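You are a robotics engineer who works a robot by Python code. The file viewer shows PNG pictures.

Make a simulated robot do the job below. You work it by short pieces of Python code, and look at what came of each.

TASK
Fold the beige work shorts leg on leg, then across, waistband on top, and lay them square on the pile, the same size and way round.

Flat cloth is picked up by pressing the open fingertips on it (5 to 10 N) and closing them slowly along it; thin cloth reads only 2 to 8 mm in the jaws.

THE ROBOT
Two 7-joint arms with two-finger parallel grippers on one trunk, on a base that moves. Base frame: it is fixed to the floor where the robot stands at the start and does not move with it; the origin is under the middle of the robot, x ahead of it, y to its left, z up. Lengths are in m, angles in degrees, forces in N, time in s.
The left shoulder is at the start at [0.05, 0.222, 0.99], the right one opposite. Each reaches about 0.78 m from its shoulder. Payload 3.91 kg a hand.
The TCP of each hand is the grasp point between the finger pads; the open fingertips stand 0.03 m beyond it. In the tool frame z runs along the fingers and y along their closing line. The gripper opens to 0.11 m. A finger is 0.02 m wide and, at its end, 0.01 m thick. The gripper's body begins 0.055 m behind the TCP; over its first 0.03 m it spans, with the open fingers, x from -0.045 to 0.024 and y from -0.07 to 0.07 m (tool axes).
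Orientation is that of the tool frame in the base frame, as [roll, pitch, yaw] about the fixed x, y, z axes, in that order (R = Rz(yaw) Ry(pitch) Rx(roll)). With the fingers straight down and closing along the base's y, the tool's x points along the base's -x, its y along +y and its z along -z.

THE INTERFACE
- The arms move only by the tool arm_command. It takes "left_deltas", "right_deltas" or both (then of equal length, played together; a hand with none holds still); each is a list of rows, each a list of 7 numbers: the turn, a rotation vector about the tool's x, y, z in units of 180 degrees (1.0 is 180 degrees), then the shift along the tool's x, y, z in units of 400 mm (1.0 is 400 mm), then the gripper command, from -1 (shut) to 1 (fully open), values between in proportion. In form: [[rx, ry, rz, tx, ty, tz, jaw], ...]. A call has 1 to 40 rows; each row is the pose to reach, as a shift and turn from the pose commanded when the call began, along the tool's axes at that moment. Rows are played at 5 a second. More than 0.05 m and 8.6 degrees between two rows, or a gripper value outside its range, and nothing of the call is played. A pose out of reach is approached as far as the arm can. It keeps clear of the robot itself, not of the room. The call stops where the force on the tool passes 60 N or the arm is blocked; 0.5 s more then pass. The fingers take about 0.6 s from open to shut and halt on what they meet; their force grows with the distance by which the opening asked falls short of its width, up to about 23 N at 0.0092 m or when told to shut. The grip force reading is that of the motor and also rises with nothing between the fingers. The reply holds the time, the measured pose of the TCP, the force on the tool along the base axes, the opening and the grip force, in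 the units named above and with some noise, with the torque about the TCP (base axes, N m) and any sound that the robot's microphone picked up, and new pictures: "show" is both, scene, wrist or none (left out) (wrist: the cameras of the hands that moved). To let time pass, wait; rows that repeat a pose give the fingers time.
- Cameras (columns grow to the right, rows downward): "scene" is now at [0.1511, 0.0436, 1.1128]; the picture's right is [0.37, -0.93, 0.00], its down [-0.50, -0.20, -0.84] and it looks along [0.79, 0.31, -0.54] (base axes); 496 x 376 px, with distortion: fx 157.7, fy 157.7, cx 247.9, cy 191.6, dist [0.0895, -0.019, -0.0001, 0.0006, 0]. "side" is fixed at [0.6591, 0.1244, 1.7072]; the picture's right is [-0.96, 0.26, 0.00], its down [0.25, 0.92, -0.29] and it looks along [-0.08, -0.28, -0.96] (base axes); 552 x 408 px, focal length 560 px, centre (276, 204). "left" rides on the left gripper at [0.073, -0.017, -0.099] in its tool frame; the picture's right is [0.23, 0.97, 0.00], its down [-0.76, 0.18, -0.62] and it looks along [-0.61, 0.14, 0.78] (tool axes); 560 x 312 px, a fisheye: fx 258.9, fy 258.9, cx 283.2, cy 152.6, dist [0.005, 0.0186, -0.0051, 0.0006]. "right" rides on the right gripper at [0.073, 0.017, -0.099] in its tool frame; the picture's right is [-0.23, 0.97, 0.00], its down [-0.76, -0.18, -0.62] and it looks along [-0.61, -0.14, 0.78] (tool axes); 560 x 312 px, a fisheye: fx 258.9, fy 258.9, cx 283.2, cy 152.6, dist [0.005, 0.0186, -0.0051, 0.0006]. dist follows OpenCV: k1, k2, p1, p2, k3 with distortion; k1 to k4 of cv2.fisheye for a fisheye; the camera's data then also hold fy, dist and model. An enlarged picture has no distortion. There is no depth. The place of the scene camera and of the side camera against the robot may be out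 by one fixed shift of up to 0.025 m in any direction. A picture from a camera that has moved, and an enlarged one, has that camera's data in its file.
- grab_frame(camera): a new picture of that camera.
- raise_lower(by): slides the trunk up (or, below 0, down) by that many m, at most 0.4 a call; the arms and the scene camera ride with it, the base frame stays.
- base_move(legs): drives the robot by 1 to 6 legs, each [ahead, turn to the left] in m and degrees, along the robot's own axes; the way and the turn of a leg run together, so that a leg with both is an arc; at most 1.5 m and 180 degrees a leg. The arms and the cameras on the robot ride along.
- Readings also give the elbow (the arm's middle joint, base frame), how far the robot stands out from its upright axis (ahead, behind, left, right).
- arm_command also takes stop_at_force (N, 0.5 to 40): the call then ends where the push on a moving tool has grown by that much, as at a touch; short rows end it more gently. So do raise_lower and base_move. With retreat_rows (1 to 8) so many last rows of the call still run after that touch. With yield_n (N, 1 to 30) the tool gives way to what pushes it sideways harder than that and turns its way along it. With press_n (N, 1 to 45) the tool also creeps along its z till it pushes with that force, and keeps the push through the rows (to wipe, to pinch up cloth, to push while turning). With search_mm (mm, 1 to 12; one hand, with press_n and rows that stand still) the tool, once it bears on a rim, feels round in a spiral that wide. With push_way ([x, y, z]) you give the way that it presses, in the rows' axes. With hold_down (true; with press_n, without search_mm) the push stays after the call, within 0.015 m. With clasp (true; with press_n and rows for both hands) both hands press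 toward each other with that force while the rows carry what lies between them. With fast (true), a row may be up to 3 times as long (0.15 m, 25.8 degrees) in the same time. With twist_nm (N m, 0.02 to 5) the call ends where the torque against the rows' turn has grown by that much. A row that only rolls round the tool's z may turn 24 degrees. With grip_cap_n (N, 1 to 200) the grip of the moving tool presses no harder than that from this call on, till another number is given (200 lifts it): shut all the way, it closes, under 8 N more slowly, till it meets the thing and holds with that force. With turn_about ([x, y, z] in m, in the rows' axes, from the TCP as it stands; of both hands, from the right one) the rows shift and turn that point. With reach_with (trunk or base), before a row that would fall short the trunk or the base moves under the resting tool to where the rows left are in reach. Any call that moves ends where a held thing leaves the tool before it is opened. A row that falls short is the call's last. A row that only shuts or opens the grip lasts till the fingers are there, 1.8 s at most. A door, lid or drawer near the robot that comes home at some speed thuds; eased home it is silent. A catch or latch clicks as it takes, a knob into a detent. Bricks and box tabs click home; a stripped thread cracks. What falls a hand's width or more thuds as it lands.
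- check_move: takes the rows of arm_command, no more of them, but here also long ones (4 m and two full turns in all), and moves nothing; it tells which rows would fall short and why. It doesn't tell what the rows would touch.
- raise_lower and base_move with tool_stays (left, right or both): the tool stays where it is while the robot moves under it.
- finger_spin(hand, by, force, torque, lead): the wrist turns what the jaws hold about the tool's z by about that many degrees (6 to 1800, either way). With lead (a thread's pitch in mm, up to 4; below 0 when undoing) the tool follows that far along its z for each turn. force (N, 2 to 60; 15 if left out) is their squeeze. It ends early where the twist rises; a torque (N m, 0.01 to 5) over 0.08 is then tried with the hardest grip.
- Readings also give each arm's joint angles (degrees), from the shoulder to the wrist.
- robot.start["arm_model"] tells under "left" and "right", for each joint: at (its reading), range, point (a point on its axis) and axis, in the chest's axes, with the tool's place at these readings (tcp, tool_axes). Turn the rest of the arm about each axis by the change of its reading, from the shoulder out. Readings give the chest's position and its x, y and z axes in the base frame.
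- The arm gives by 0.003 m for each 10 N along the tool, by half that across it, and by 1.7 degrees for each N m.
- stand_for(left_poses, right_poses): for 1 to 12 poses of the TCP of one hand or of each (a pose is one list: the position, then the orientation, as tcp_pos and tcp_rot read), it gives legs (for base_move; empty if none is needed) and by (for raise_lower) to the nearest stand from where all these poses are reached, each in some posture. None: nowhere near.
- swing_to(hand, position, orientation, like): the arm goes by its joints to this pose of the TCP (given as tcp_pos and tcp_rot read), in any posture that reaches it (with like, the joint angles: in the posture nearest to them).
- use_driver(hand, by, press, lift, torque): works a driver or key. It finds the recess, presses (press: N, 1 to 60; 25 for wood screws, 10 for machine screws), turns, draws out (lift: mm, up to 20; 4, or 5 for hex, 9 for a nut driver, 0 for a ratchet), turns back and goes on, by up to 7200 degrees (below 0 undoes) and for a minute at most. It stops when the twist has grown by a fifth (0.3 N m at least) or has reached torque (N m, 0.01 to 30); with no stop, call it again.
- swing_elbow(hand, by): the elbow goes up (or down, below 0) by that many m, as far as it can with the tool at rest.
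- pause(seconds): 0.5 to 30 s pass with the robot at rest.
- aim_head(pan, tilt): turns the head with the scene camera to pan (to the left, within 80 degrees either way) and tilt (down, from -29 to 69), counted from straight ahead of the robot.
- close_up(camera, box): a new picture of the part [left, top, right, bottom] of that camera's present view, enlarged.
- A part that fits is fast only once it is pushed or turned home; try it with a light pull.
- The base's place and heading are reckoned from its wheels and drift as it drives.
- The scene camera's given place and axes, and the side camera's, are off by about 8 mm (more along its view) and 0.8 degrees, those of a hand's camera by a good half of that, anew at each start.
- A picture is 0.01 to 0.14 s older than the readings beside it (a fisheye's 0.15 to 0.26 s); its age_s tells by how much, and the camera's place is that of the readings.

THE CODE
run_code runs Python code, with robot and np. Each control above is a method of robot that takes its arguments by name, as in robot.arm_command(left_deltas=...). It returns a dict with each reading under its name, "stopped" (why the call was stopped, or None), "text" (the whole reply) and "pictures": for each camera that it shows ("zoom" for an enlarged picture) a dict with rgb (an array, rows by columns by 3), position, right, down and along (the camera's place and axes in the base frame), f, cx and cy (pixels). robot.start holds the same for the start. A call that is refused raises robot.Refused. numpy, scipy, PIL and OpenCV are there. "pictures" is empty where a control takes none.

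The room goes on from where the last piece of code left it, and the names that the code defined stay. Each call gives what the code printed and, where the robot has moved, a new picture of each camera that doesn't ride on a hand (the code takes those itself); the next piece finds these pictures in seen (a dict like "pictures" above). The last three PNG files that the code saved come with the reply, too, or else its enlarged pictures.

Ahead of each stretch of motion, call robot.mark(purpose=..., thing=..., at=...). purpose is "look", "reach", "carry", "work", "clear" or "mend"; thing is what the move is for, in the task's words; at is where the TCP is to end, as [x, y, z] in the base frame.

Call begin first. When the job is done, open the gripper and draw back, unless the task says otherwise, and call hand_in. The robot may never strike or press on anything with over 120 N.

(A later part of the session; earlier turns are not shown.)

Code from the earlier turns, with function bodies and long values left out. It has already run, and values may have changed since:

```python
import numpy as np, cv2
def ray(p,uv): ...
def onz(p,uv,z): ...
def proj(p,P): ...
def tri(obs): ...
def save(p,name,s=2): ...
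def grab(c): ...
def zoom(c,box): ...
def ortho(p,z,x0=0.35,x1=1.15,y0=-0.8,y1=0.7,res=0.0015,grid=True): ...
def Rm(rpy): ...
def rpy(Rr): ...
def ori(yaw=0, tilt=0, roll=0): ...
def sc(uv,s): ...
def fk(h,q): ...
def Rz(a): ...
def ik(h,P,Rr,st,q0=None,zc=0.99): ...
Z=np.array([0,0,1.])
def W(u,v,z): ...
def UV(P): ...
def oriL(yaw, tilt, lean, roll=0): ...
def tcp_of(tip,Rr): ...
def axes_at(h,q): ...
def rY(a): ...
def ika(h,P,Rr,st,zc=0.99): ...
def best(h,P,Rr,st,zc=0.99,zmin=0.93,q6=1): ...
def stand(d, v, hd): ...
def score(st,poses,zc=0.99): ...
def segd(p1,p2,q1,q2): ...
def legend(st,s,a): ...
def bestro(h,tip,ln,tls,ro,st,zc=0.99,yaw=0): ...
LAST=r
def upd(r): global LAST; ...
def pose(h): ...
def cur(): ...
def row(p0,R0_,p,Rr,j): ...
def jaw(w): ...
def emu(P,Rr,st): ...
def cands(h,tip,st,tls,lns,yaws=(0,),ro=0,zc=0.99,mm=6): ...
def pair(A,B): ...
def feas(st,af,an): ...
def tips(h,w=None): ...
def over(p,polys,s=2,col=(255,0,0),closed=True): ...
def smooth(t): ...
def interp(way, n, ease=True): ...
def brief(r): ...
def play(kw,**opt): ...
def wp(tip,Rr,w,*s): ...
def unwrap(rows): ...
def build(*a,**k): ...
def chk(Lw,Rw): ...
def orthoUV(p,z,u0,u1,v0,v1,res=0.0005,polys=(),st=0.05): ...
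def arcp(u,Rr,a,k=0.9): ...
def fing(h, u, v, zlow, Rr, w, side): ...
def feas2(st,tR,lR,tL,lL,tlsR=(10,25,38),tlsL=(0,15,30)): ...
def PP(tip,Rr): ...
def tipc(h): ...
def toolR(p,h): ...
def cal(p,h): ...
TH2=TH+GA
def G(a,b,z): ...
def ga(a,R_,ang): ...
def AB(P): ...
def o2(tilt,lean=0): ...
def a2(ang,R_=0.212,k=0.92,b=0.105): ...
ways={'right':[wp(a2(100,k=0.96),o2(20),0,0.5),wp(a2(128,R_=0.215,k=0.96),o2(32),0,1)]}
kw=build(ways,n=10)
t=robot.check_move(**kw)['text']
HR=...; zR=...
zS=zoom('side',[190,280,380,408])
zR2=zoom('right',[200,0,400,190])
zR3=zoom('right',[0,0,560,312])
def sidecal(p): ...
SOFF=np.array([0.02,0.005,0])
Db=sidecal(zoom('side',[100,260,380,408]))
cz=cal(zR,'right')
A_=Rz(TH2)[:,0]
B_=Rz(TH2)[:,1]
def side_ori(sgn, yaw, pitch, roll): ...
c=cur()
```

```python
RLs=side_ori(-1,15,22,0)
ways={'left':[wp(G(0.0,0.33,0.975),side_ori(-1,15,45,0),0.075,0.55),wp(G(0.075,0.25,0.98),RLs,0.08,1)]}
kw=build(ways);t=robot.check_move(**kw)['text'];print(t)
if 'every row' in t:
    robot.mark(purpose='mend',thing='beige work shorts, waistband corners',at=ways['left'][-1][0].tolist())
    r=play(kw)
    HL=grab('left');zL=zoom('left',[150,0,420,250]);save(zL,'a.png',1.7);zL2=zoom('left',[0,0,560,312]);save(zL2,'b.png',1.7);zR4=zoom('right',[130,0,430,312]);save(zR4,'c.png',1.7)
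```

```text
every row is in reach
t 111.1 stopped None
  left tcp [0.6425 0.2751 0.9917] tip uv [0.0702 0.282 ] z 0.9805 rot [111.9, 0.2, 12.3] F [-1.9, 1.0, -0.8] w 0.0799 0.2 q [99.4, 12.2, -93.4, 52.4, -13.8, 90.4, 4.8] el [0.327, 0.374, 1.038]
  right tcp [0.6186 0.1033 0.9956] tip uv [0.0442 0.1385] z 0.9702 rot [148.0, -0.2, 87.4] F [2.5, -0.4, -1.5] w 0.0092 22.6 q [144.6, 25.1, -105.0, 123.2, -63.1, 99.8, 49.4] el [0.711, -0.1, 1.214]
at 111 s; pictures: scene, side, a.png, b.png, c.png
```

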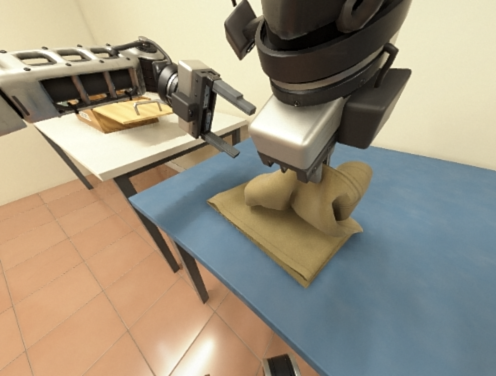

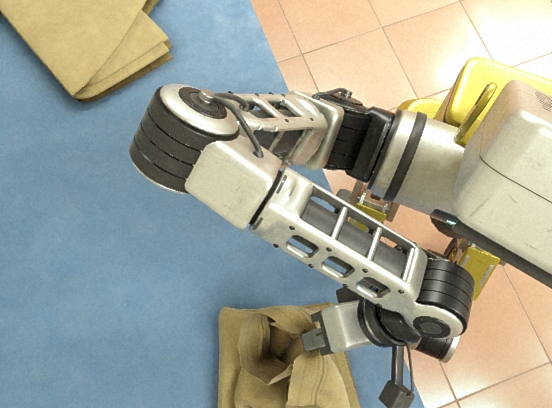

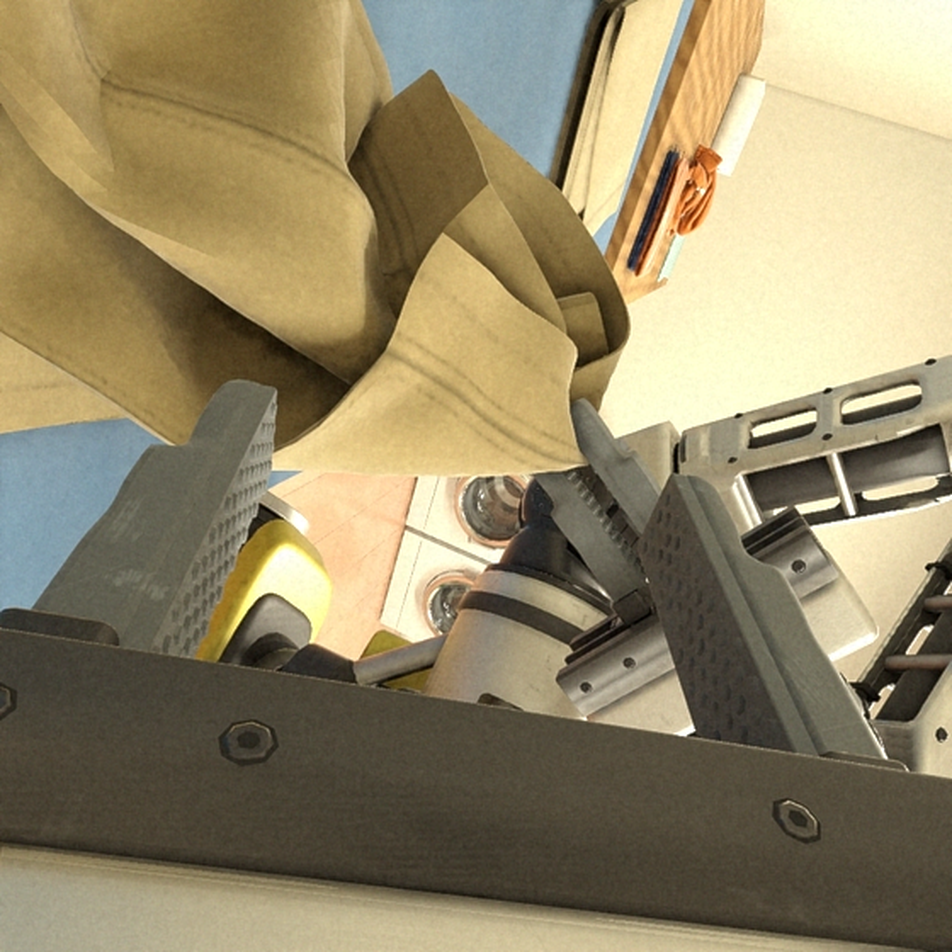

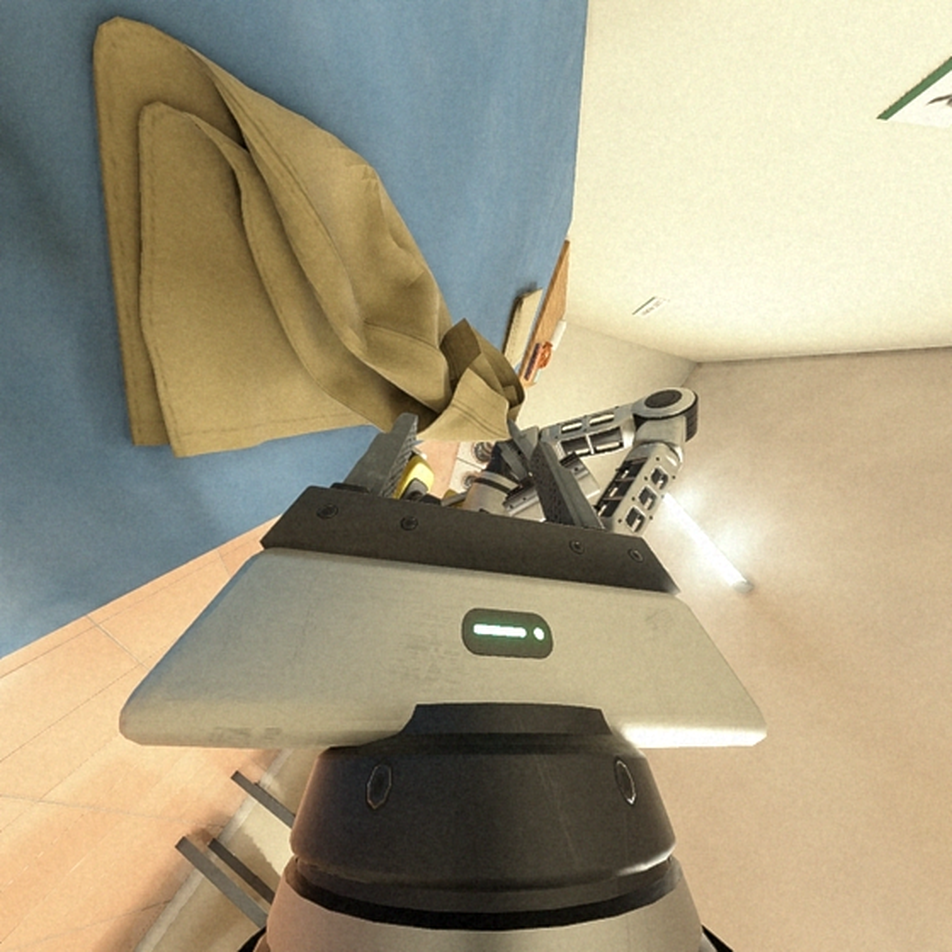

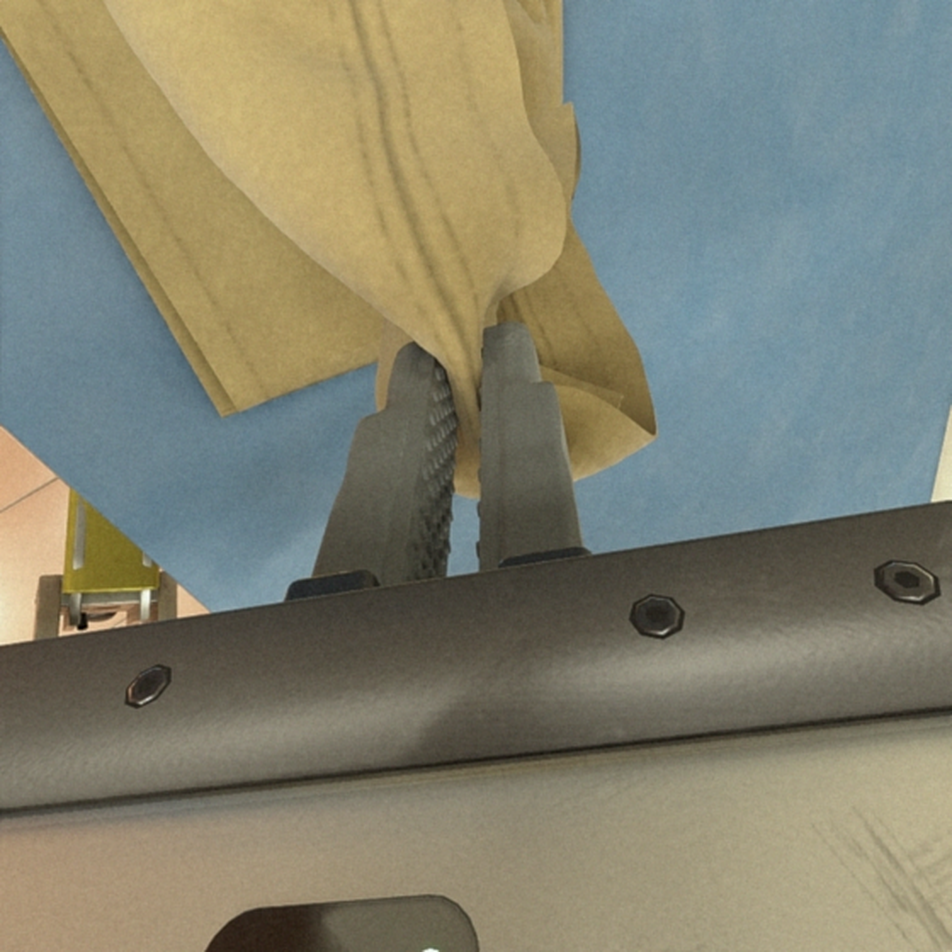

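```python
czL=cal(zL,'left');czS=sidecal(zS);czR=cal(zR,'right')
pts={}
for n,o in [('lower corner',[(czL,sc((487,185),1.7)),(czS,sc((452,683),2)),(czR,sc((555,175),1.7))]),('upper corner',[(czL,sc((443,232),1.7)),(czS,sc((565,795),2)),(czR,sc((497,88),1.7))]),
 ('upper seam base',[(czL,sc((383,352),1.7)),(czS,sc((718,800),2)),(czR,sc((375,77),1.7))]),('ring far',[(czL,sc((432,70),1.7)),(czS,sc((298,578),2))]),('crease top',[(czL,sc((630,330),1.7)),(czR,sc((625,440),1.7))]),('front crease',[(czL,sc((595,295),1.7)),(czS,sc((457,318),2))]),
 ('right finger tip',[(czL,sc((577,400),1.7)),(czS,sc((665,480),2))]),('bulge',[(czL,sc((272,470),1.7)),(czR,sc((140,10),1.7))])]:
    X,e=tri(o);pts[n]=X;print(n,AB(X).round(3),X[2].round(3),e)
print([(AB(t).round(3),t[:,2].round(3)) for t in tips('right')][1])
# upright virtual view from the left camera
def virt(p,target,f=900,size=(1000,800)):
    al=np.array(target)-p['position'];al/=np.linalg.norm(al);rt=np.cross(al,Z);rt/=np.linalg.norm(rt);dn=np.cross(al,rt)
    xs,ys=np.meshgrid(np.arange(size[0])-size[0]/2,np.arange(size[1])-size[1]/2)
    d=al+xs.reshape(-1,1)/f*rt+ys.reshape(-1,1)/f*dn
    uv=proj(p,p['position']+d).astype(np.float32)
    im=cv2.remap(p['rgb'],uv[:,0].reshape(xs.shape),uv[:,1].reshape(xs.shape),cv2.INTER_CUBIC)
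    return dict(position=p['position'],right=rt,down=dn,along=al,f=f,cx=size[0]/2,cy=size[1]/2,rgb=im)
zL3=cal(zoom('left',[60,0,400,260]),'left')
vv=virt(zL3,G(0.09,0.15,0.91));save(vv,'a.png',1)
```

```text
lower corner [0.131 0.145] 0.934 [0.0045, 0.006, 0.0038]
upper corner [0.113 0.173] 0.934 [0.005, 0.0077, 0.0048]
upper seam base [0.078 0.182] 0.93 [0.0032, 0.0067, 0.0046]
ring far [0.161 0.117] 0.892 [0.0041, 0.0041]
crease top [0.11  0.067] 0.984 [0.0011, 0.0011]
front crease [0.112 0.071] 0.965 [0.0051, 0.0051]
right finger tip [0.075 0.115] 0.979 [0.0052, 0.0052]
bulge [0.038 0.202] 0.912 [0.002, 0.002]
(array([[0.072, 0.095],
       [0.072, 0.115],
       [0.08 , 0.115],
       [0.08 , 0.095]]), array([0.973, 0.973, 0.978, 0.978]))
at 111 s; pictures: a.png
```

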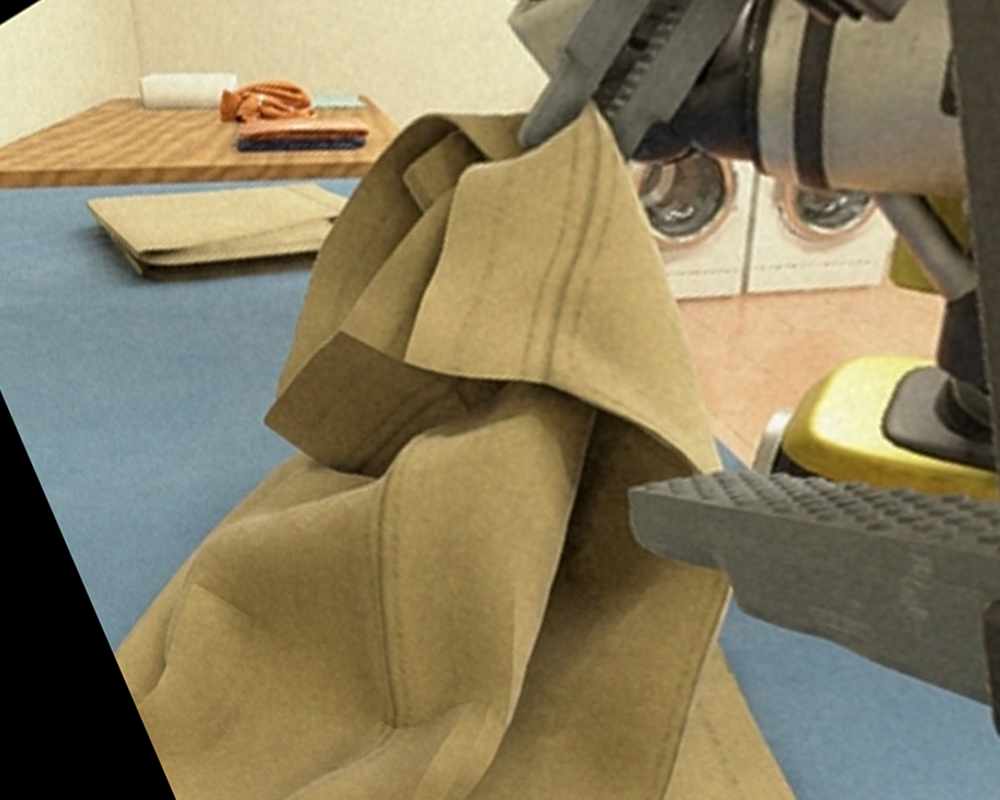

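```python
RLs=side_ori(-1,12,15,0)
T=G(0.110,0.133,0.941)
ways={'left':[wp(T-0.055*RLs[:,2],RLs,0.06)]}
kw=build(ways,n=5);t=robot.check_move(**kw)['text'];print(t)
if 'every row' in t:
    robot.mark(purpose='mend',thing='beige work shorts, waistband corners',at=ways['left'][-1][0].tolist())
    r=play(kw)
    zL=zoom('left',[150,0,420,250]);zL3=cal(zoom('left',[100,0,420,260]),'left');vv2=virt(zL3,G(0.10,0.16,0.93));save(vv2,'a.png',1)
    zR4=zoom('right',[100,0,460,312]);save(zR4,'c.png',1.7);save(zoom('scene',[220,120,340,230]),'b.png',2)
```

```text
every row is in reach
t 112.7 stopped None
  left tcp [0.6648 0.2102 0.9627] tip uv [0.0858 0.2142] z 0.9549 rot [105.1, 0.0, 9.4] F [-2.0, 2.3, 0.1] w 0.0601 0.0 q [93.1, 8.1, -91.3, 57.9, -12.2, 82.3, 3.0] el [0.347, 0.365, 1.007]
  right tcp [0.6188 0.1032 0.9956] tip uv [0.0444 0.1383] z 0.9702 rot [148.0, -0.2, 87.4] F [2.7, -0.4, -1.4] w 0.0092 23.6 q [144.6, 25.1, -105.0, 123.2, -63.1, 99.8, 49.4] el [0.711, -0.1, 1.214]
at 113 s; pictures: scene, side, a.png, c.png, b.png
```

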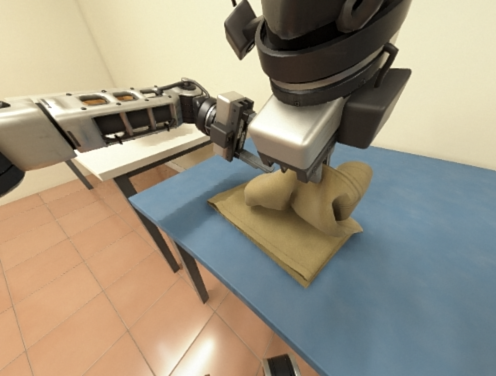

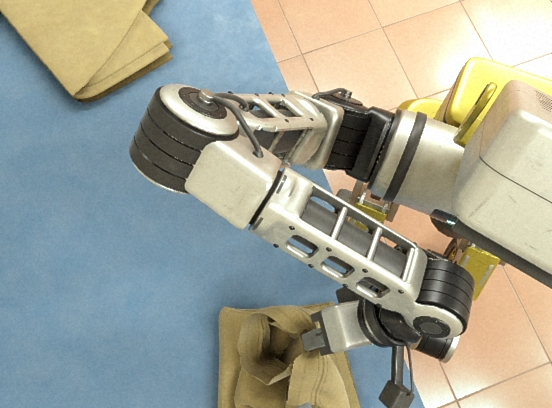

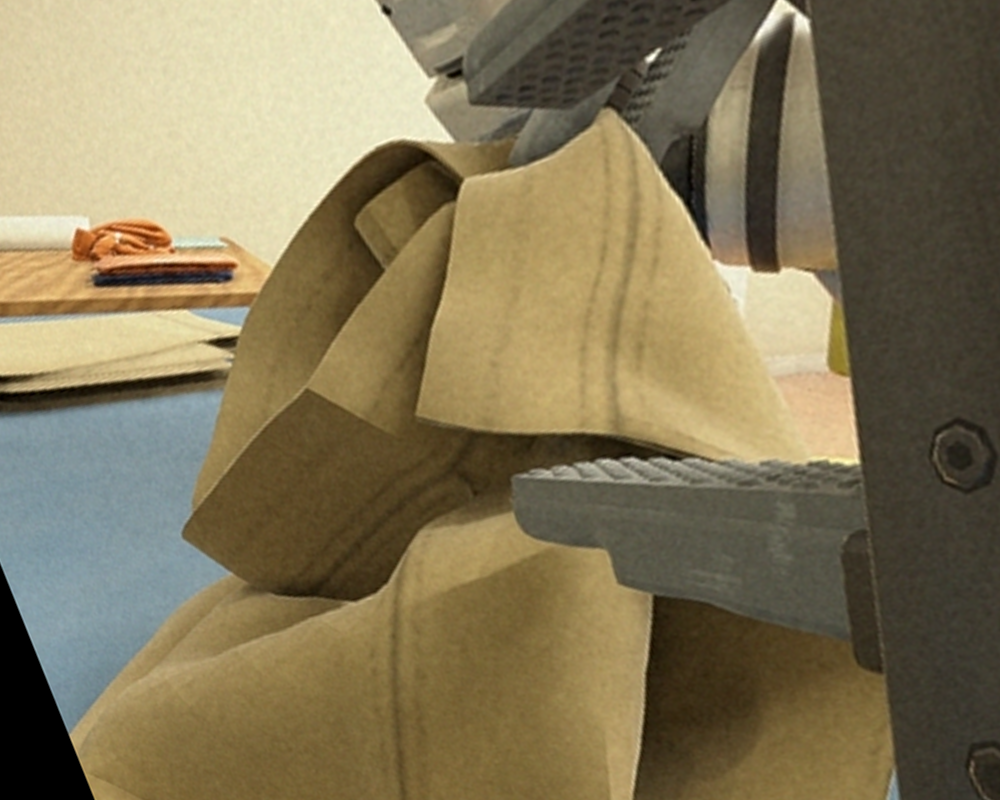

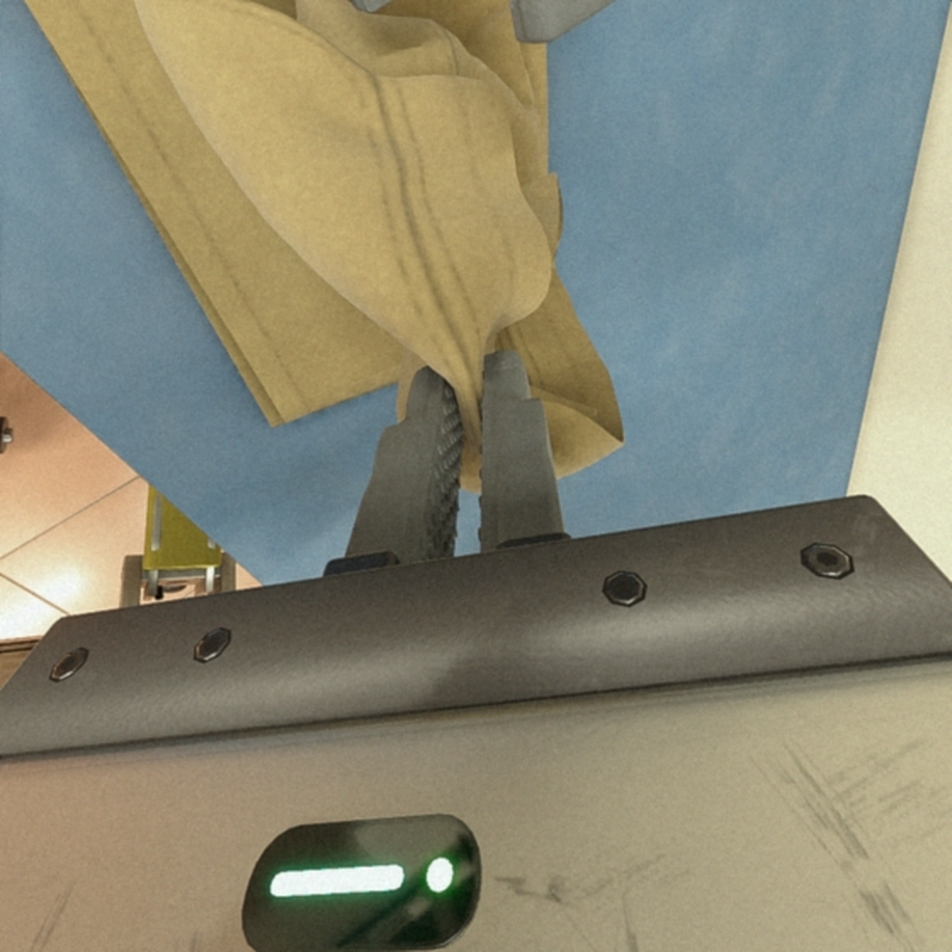

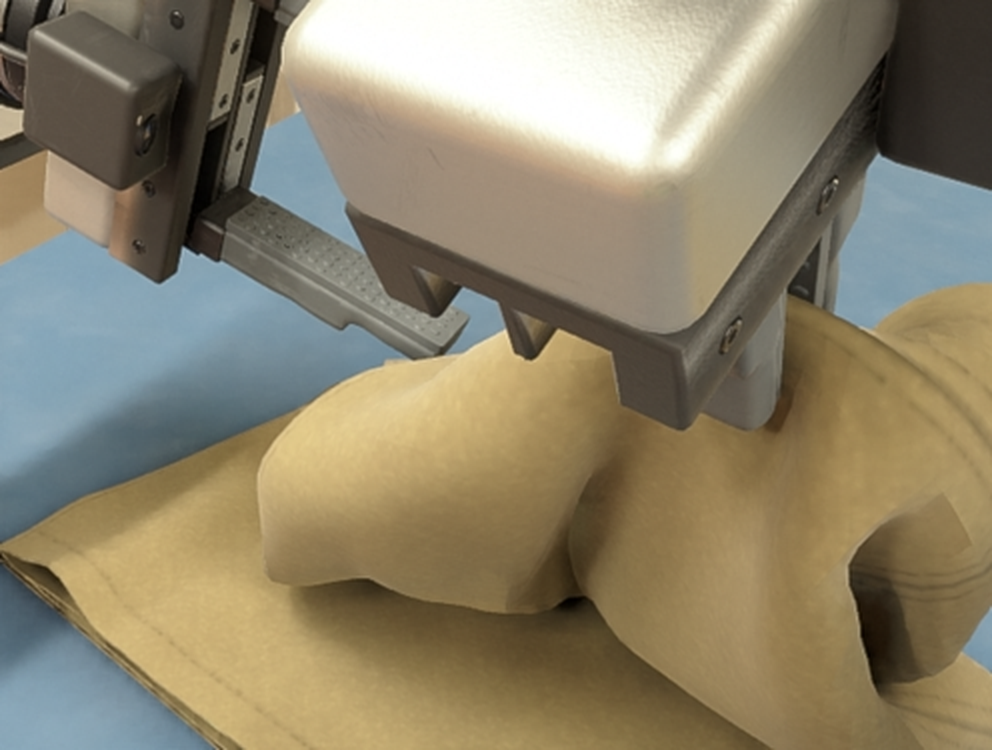

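```python
czR=cal(zR4,'right')
for n,o in [('lower corner',[(vv,(343,330)),(vv2,(308,387)),(czR,sc((555,175),1.7))]),('upper corner',[(vv,(405,360)),(vv2,(415,415)),(czR,sc((497,86),1.7))]),('upper seam base',[(vv,(535,381)),(vv2,(605,436)),(czR,sc((377,76),1.7))]),
 ('ring far',[(vv,(265,424)),(vv2,(182,533))]),('bulge seam bend',[(vv,(384,482)),(vv2,(400,570))]),('bulge seam bend R',[(vv2,(400,570)),(czR,sc((455,45),1.7))]),('crevice',[(vv,(467,408)),(vv2,(473,495))])]:
    X,e=tri(o);pts[n]=X;print(n,AB(X).round(3),X[2].round(3),e)
for t in tips('left'):print(AB(t).round(3).tolist(),t[:,2].round(3))
p,Rr=pose('left')
for n in ('lower corner','upper corner','upper seam base','crevice','bulge seam bend','bulge seam bend R'): print(n,(Rr.T@(pts[n]-p-0.03*Rr[:,2])).round(3))
print(Rr.round(2))
```

```text
lower corner [0.136 0.141] 0.93 [0.001, 0.0006, 0.0004]
upper corner [0.118 0.169] 0.931 [0.0012, 0.0006, 0.0007]
upper seam base [0.084 0.179] 0.927 [0.0006, 0.0009, 0.0004]
ring far [0.166 0.112] 0.889 [0.001, 0.001]
bulge seam bend [0.123 0.188] 0.907 [0.002, 0.002]
bulge seam bend R [0.123 0.182] 0.906 [0.001, 0.001]
crevice [0.099 0.13 ] 0.899 [0.0003, 0.0003]
[[0.088, 0.191], [0.107, 0.195], [0.107, 0.198], [0.087, 0.194]] [0.926 0.926 0.916 0.916]
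[[0.091, 0.176], [0.111, 0.18], [0.111, 0.177], [0.092, 0.173]] [0.984 0.984 0.994 0.994]
lower corner [ 0.026 -0.01   0.056]
upper corner [ 0.015 -0.018  0.025]
upper seam base [-0.016 -0.026  0.011]
crevice [-0.012 -0.039  0.067]
bulge seam bend [ 0.024 -0.046  0.015]
bulge seam bend R [ 0.022 -0.045  0.021]
[[ 0.99  0.04  0.16]
 [ 0.16 -0.26 -0.95]
 [ 0.    0.97 -0.26]]
at 113 s; pictures: none, as the robot has not moved
```

```python
p,Rr=pose('left');tip=p+0.03*Rr[:,2]
ways={'left':[wp(tip+Rr@[0.007,-0.003,0.015],Rr,0.06,0.3),wp(tip+Rr@[0.008,-0.002,0.075],Rr,0.06,1)]}
kw=build(ways,n=8);t=robot.check_move(**kw)['text'];print(t)
if 'every row' in t:
    robot.mark(purpose='mend',thing='beige work shorts, waistband corners',at=ways['left'][-1][0].tolist())
    r=play(kw)
    zL3=cal(zoom('left',[150,0,420,260]),'left');vv3=virt(zL3,G(0.11,0.14,0.93));save(vv3,'a.png',1)
    zR4=zoom('right',[100,0,460,312]);save(zR4,'c.png',1.7);save(zoom('side',[190,280,380,408]),'b.png',2)
```

```text
every row is in reach
t 114.6 stopped None
  left tcp [0.6842 0.1402 0.9414] tip uv [0.0992 0.1428] z 0.9335 rot [105.2, 0.0, 9.4] F [-2.0, 1.9, 0.6] w 0.0601 0.1 q [92.2, 3.4, -93.3, 64.3, -12.0, 70.9, 3.2] el [0.367, 0.35, 1.0]
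  right tcp [0.6187 0.1032 0.9956] tip uv [0.0443 0.1383] z 0.9702 rot [148.0, -0.2, 87.4] F [2.6, -0.7, -1.4] w 0.0092 23.1 q [144.7, 25.1, -104.9, 123.0, -63.0, 99.9, 49.2] el [0.711, -0.1, 1.213]
at 115 s; pictures: scene, side, a.png, c.png, b.png
```

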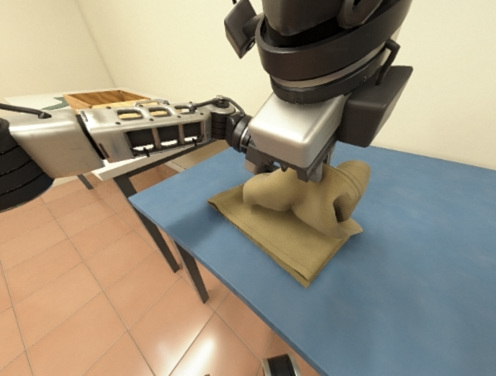

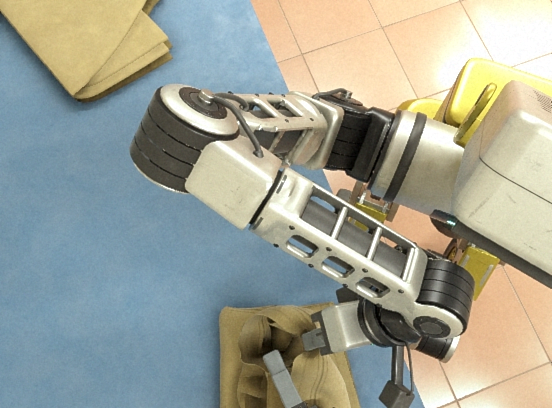

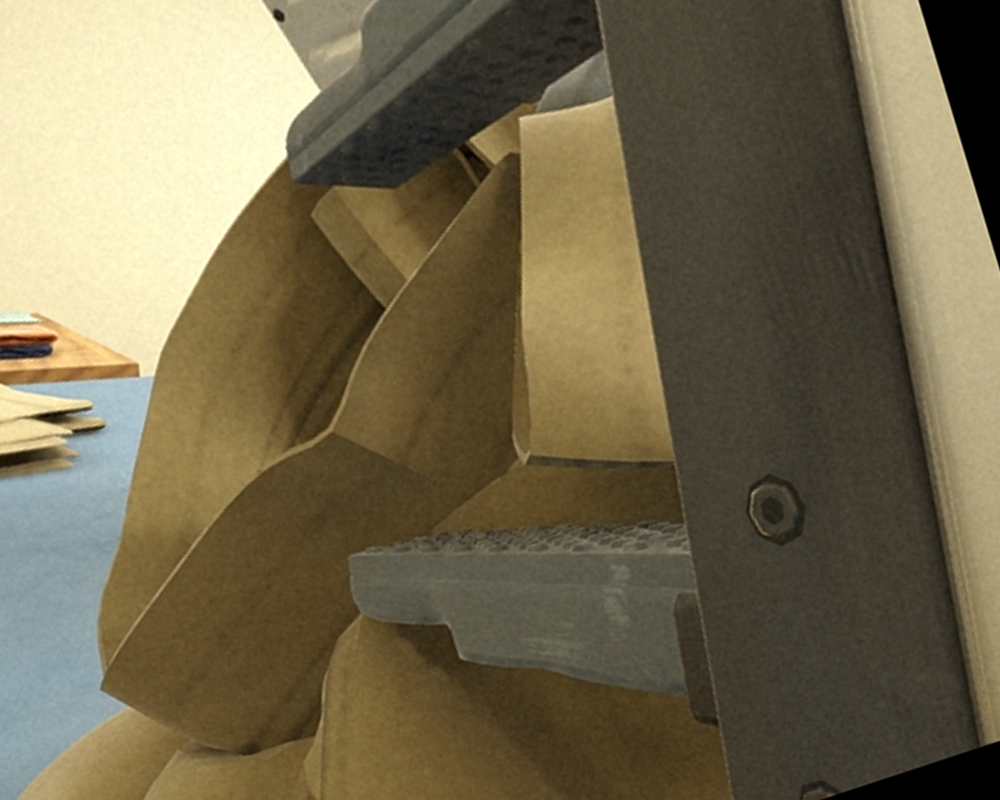

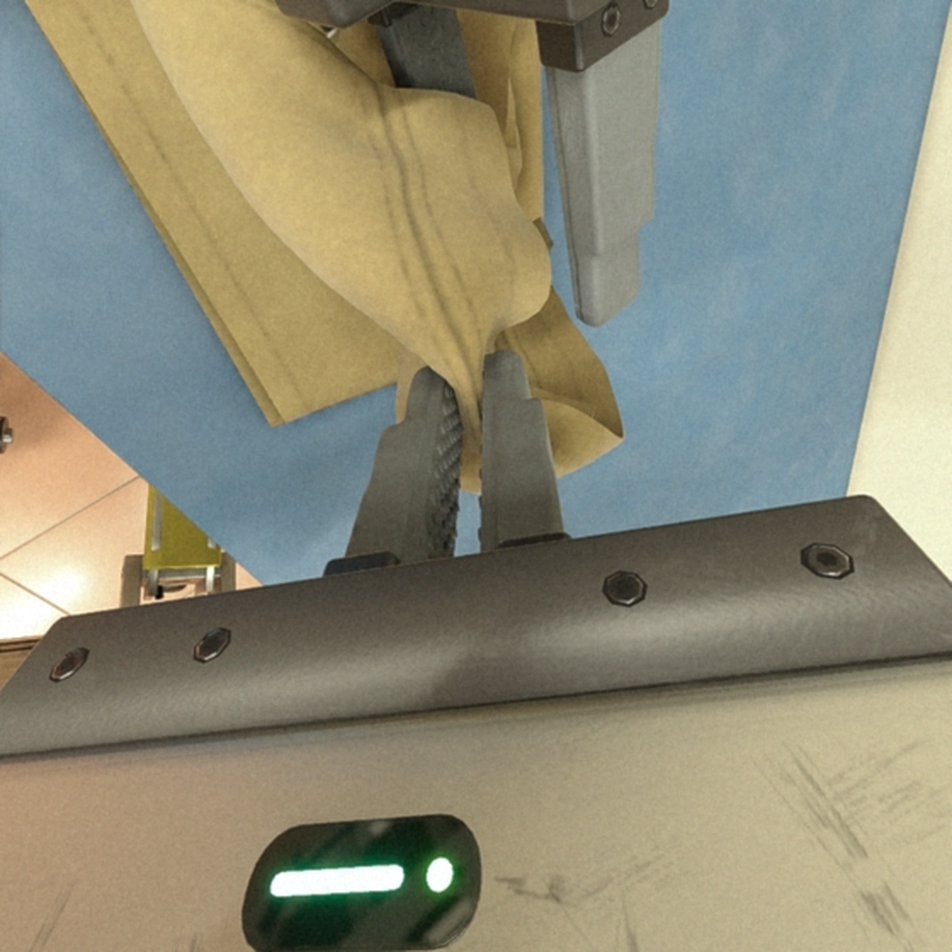

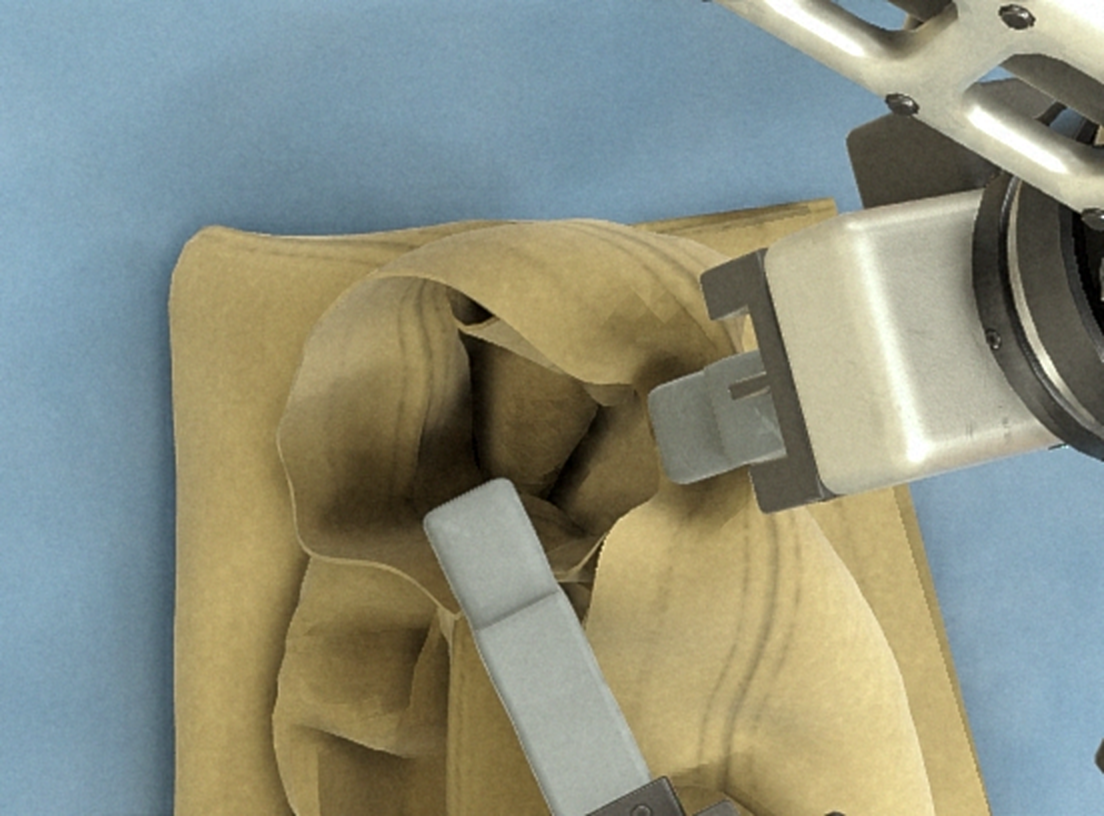

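```python
p,Rr=pose('left');tip=p+0.03*Rr[:,2]
t1=tip+Rr@[-0.008,-0.003,-0.024];t2=tip+Rr@[-0.008,-0.008,-0.024]
kw=build({'left':[wp(t1,Rr,0.055)]},n=3)
kw['left_deltas']+=[row(p,Rr,tcp_of(t2,Rr),Rr,-1)]*2
robot.mark(purpose='mend',thing='beige work shorts, waistband corner',at=tcp_of(t2,Rr).tolist())
r=play(kw)
zL3=cal(zoom('left',[150,0,420,260]),'left');vv3=virt(zL3,G(0.10,0.15,0.93));save(vv3,'a.png',1)
zR4=zoom('right',[100,0,460,312]);save(zR4,'c.png',1.7)
```

```text
t 116.7 stopped None
  left tcp [0.6726 0.1642 0.9399] tip uv [0.0897 0.1677] z 0.9321 rot [105.1, 0.0, 9.4] F [-0.7, 1.2, 1.5] w 0.0034 6.7 q [91.8, 6.4, -93.1, 64.5, -12.4, 73.7, 2.6] el [0.354, 0.36, 0.998]
  right tcp [0.6187 0.1032 0.9956] tip uv [0.0443 0.1383] z 0.9702 rot [148.0, -0.2, 87.4] F [2.6, -0.6, -1.3] w 0.0092 23.3 q [144.7, 25.1, -104.9, 123.0, -63.0, 99.9, 49.2] el [0.711, -0.1, 1.213]
at 117 s; pictures: scene, side, a.png, c.png
```

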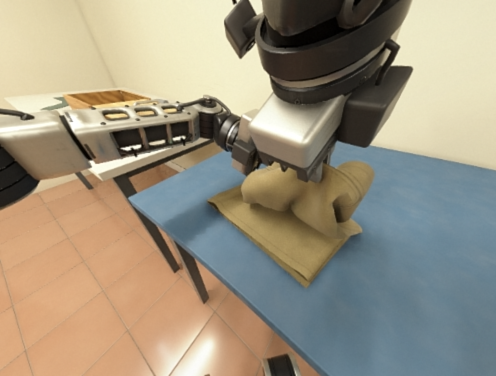

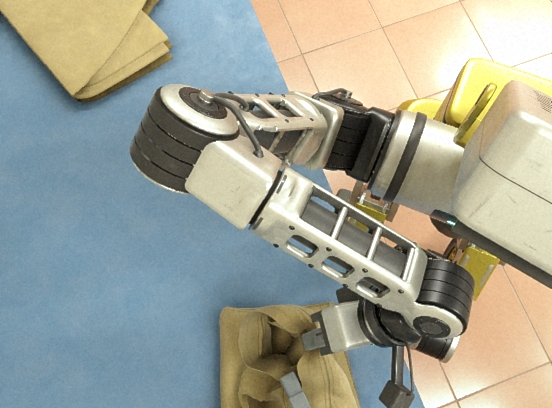

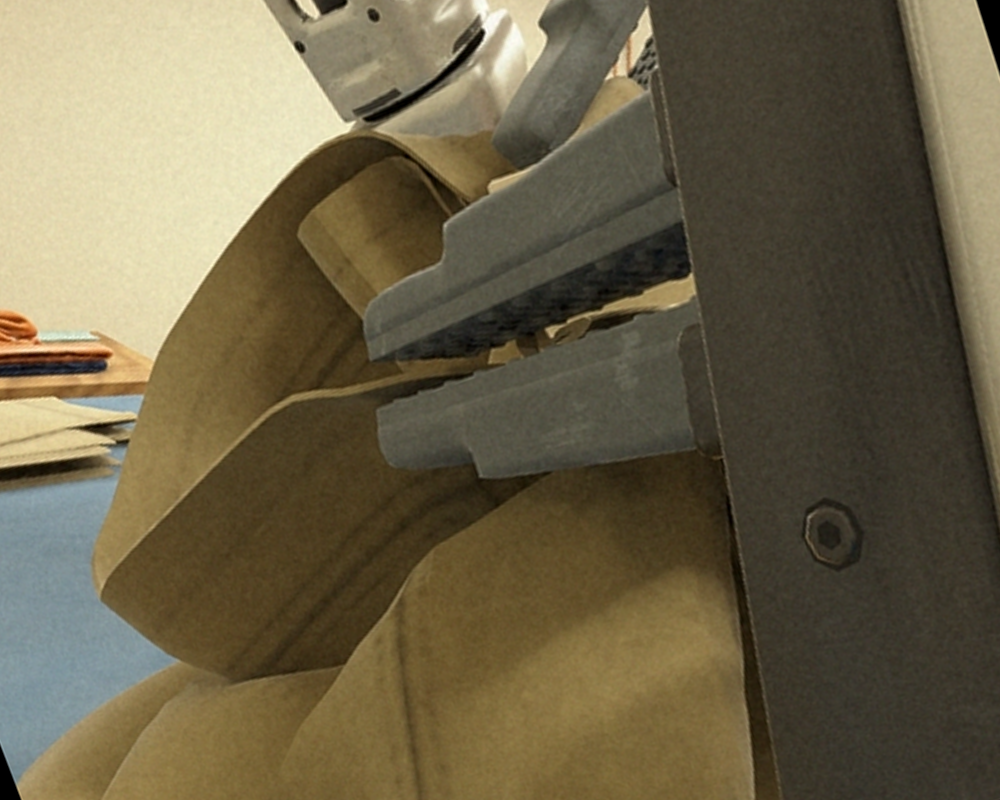

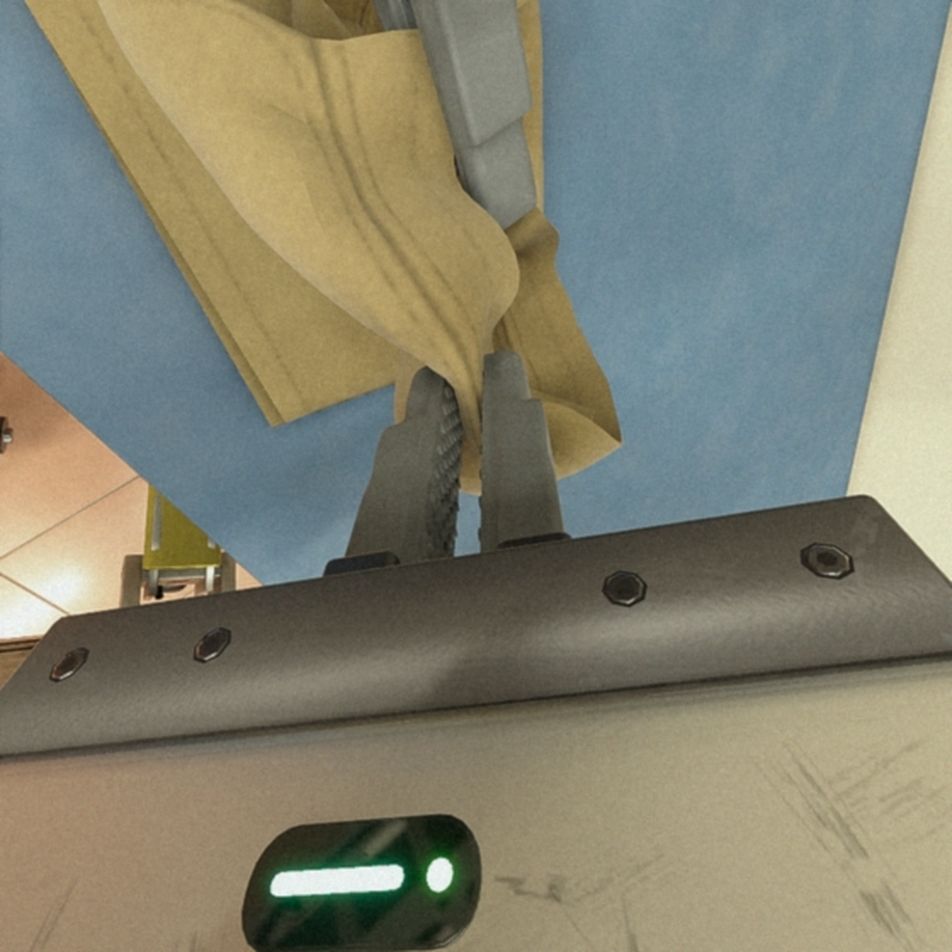

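```python
r=upd(robot.pause(seconds=0.5));brief(r)
zL3=cal(zoom('left',[200,40,380,220]),'left');vv3=virt(zL3,G(0.105,0.155,0.933),f=1500);save(vv3,'a.png',1)
zR4=zoom('right',[100,0,460,312]);save(zR4,'c.png',1.7);save(zoom('side',[220,300,360,408]),'b.png',2)
```

```text
t 117.4 stopped None
  left tcp [0.6726 0.1642 0.9399] tip uv [0.0897 0.1677] z 0.9321 rot [105.1, 0.0, 9.4] F [-0.8, 1.4, 1.7] w 0.0034 6.5 q [91.8, 6.4, -93.1, 64.5, -12.4, 73.8, 2.6] el [0.354, 0.36, 0.998]
  right tcp [0.6187 0.1032 0.9955] tip uv [0.0443 0.1383] z 0.9701 rot [148.0, -0.2, 87.4] F [2.6, -0.7, -1.3] w 0.0092 23.6 q [144.7, 25.1, -104.9, 123.0, -63.0, 99.9, 49.2] el [0.711, -0.1, 1.213]
at 118 s; pictures: scene, side, a.png, c.png, b.png
```

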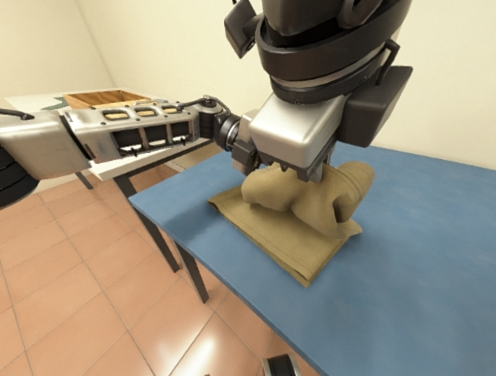

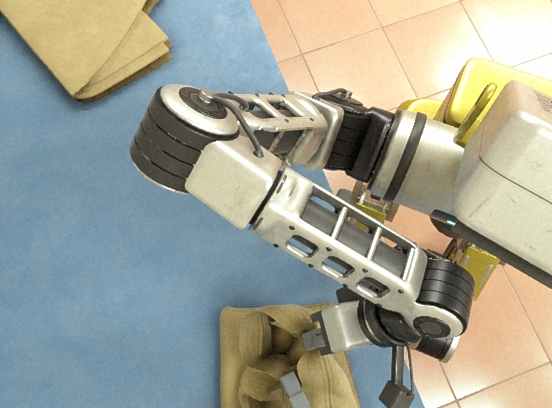

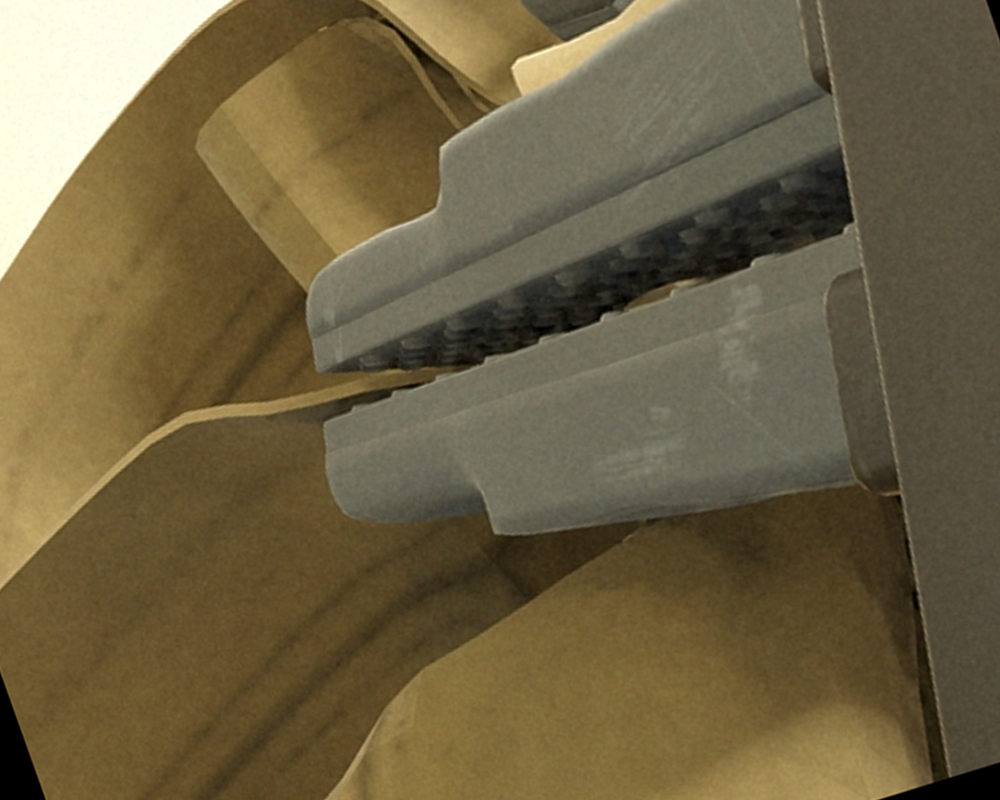

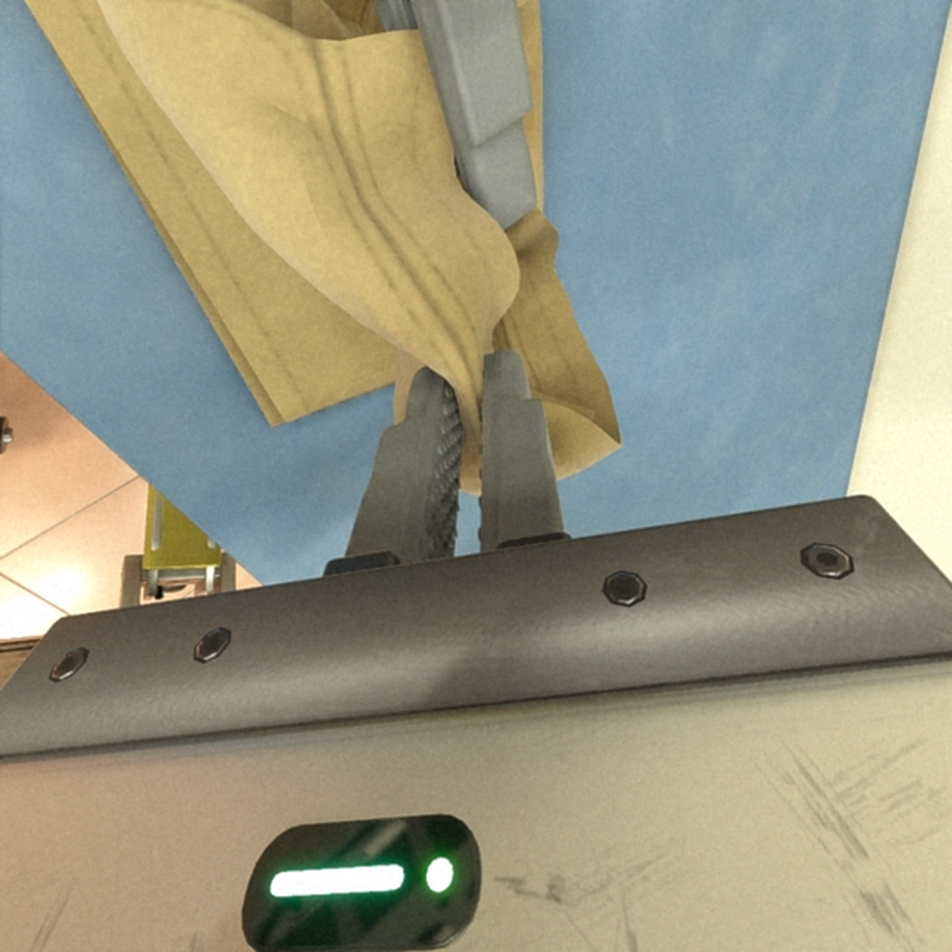

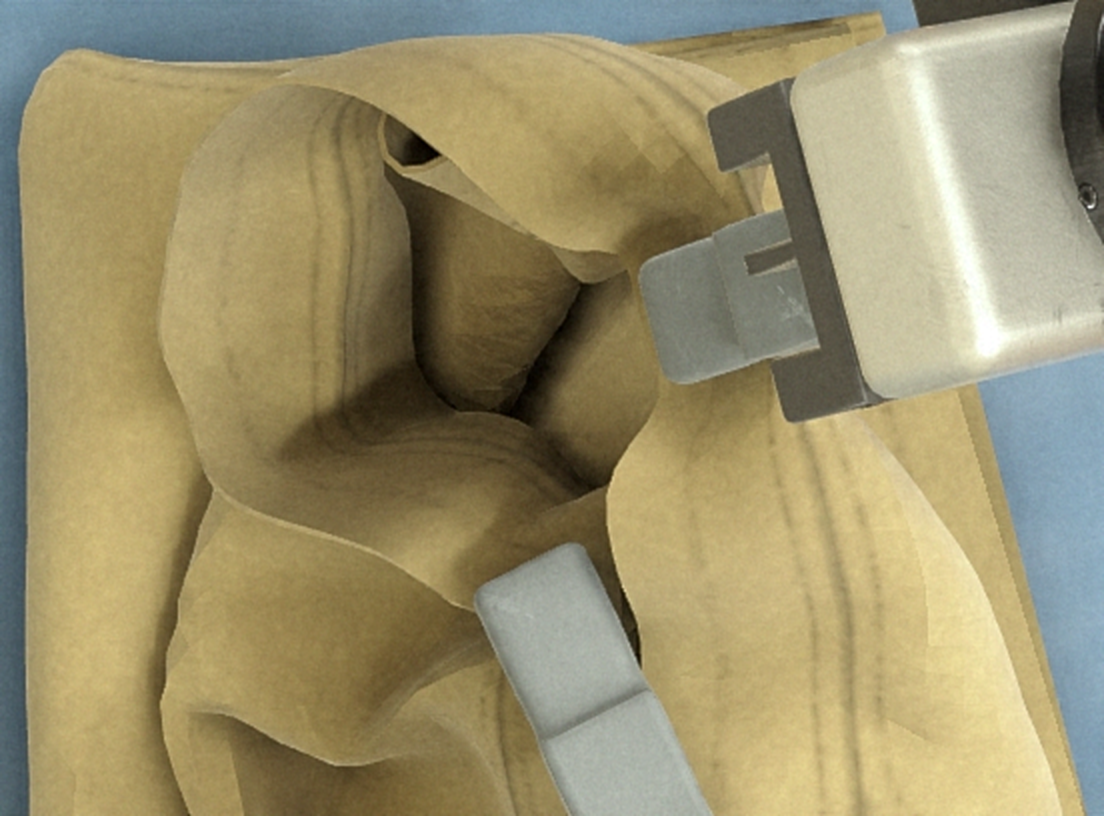

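```python
Rn=side_ori(-1,10,15,25)
ways={'left':[wp(G(0.108,0.152,0.962),Rn,0)]}
kw=build(ways,n=6);t=robot.check_move(**kw)['text'];print(t)
if 'every row' in t:
    robot.mark(purpose='mend',thing='beige work shorts, waistband corners',at=ways['left'][-1][0].tolist())
    r=play(kw)
    zL3=cal(zoom('left',[170,0,400,230]),'left');vv3=virt(zL3,G(0.105,0.16,0.955),f=1000);save(vv3,'a.png',1)
    zR4=zoom('right',[100,0,460,312]);save(zR4,'c.png',1.7);save(zoom('side',[220,300,360,408]),'b.png',2)
```

```text
every row is in reach
t 119.2 stopped None
  left tcp [0.6729 0.1761 0.9699] tip uv [0.0899 0.1794] z 0.9622 rot [106.3, -24.3, 0.4] F [-0.9, 0.0, -0.8] w 0.0034 6.5 q [91.2, 4.6, -85.8, 58.9, -16.9, 81.0, -18.3] el [0.362, 0.355, 0.997]
  right tcp [0.6186 0.1032 0.9957] tip uv [0.0442 0.1384] z 0.9703 rot [148.0, -0.3, 87.4] F [2.4, -0.6, -0.8] w 0.0092 23.4 q [144.7, 25.1, -104.9, 123.0, -63.0, 99.9, 49.2] el [0.711, -0.1, 1.213]
at 119 s; pictures: scene, side, a.png, c.png, b.png
```

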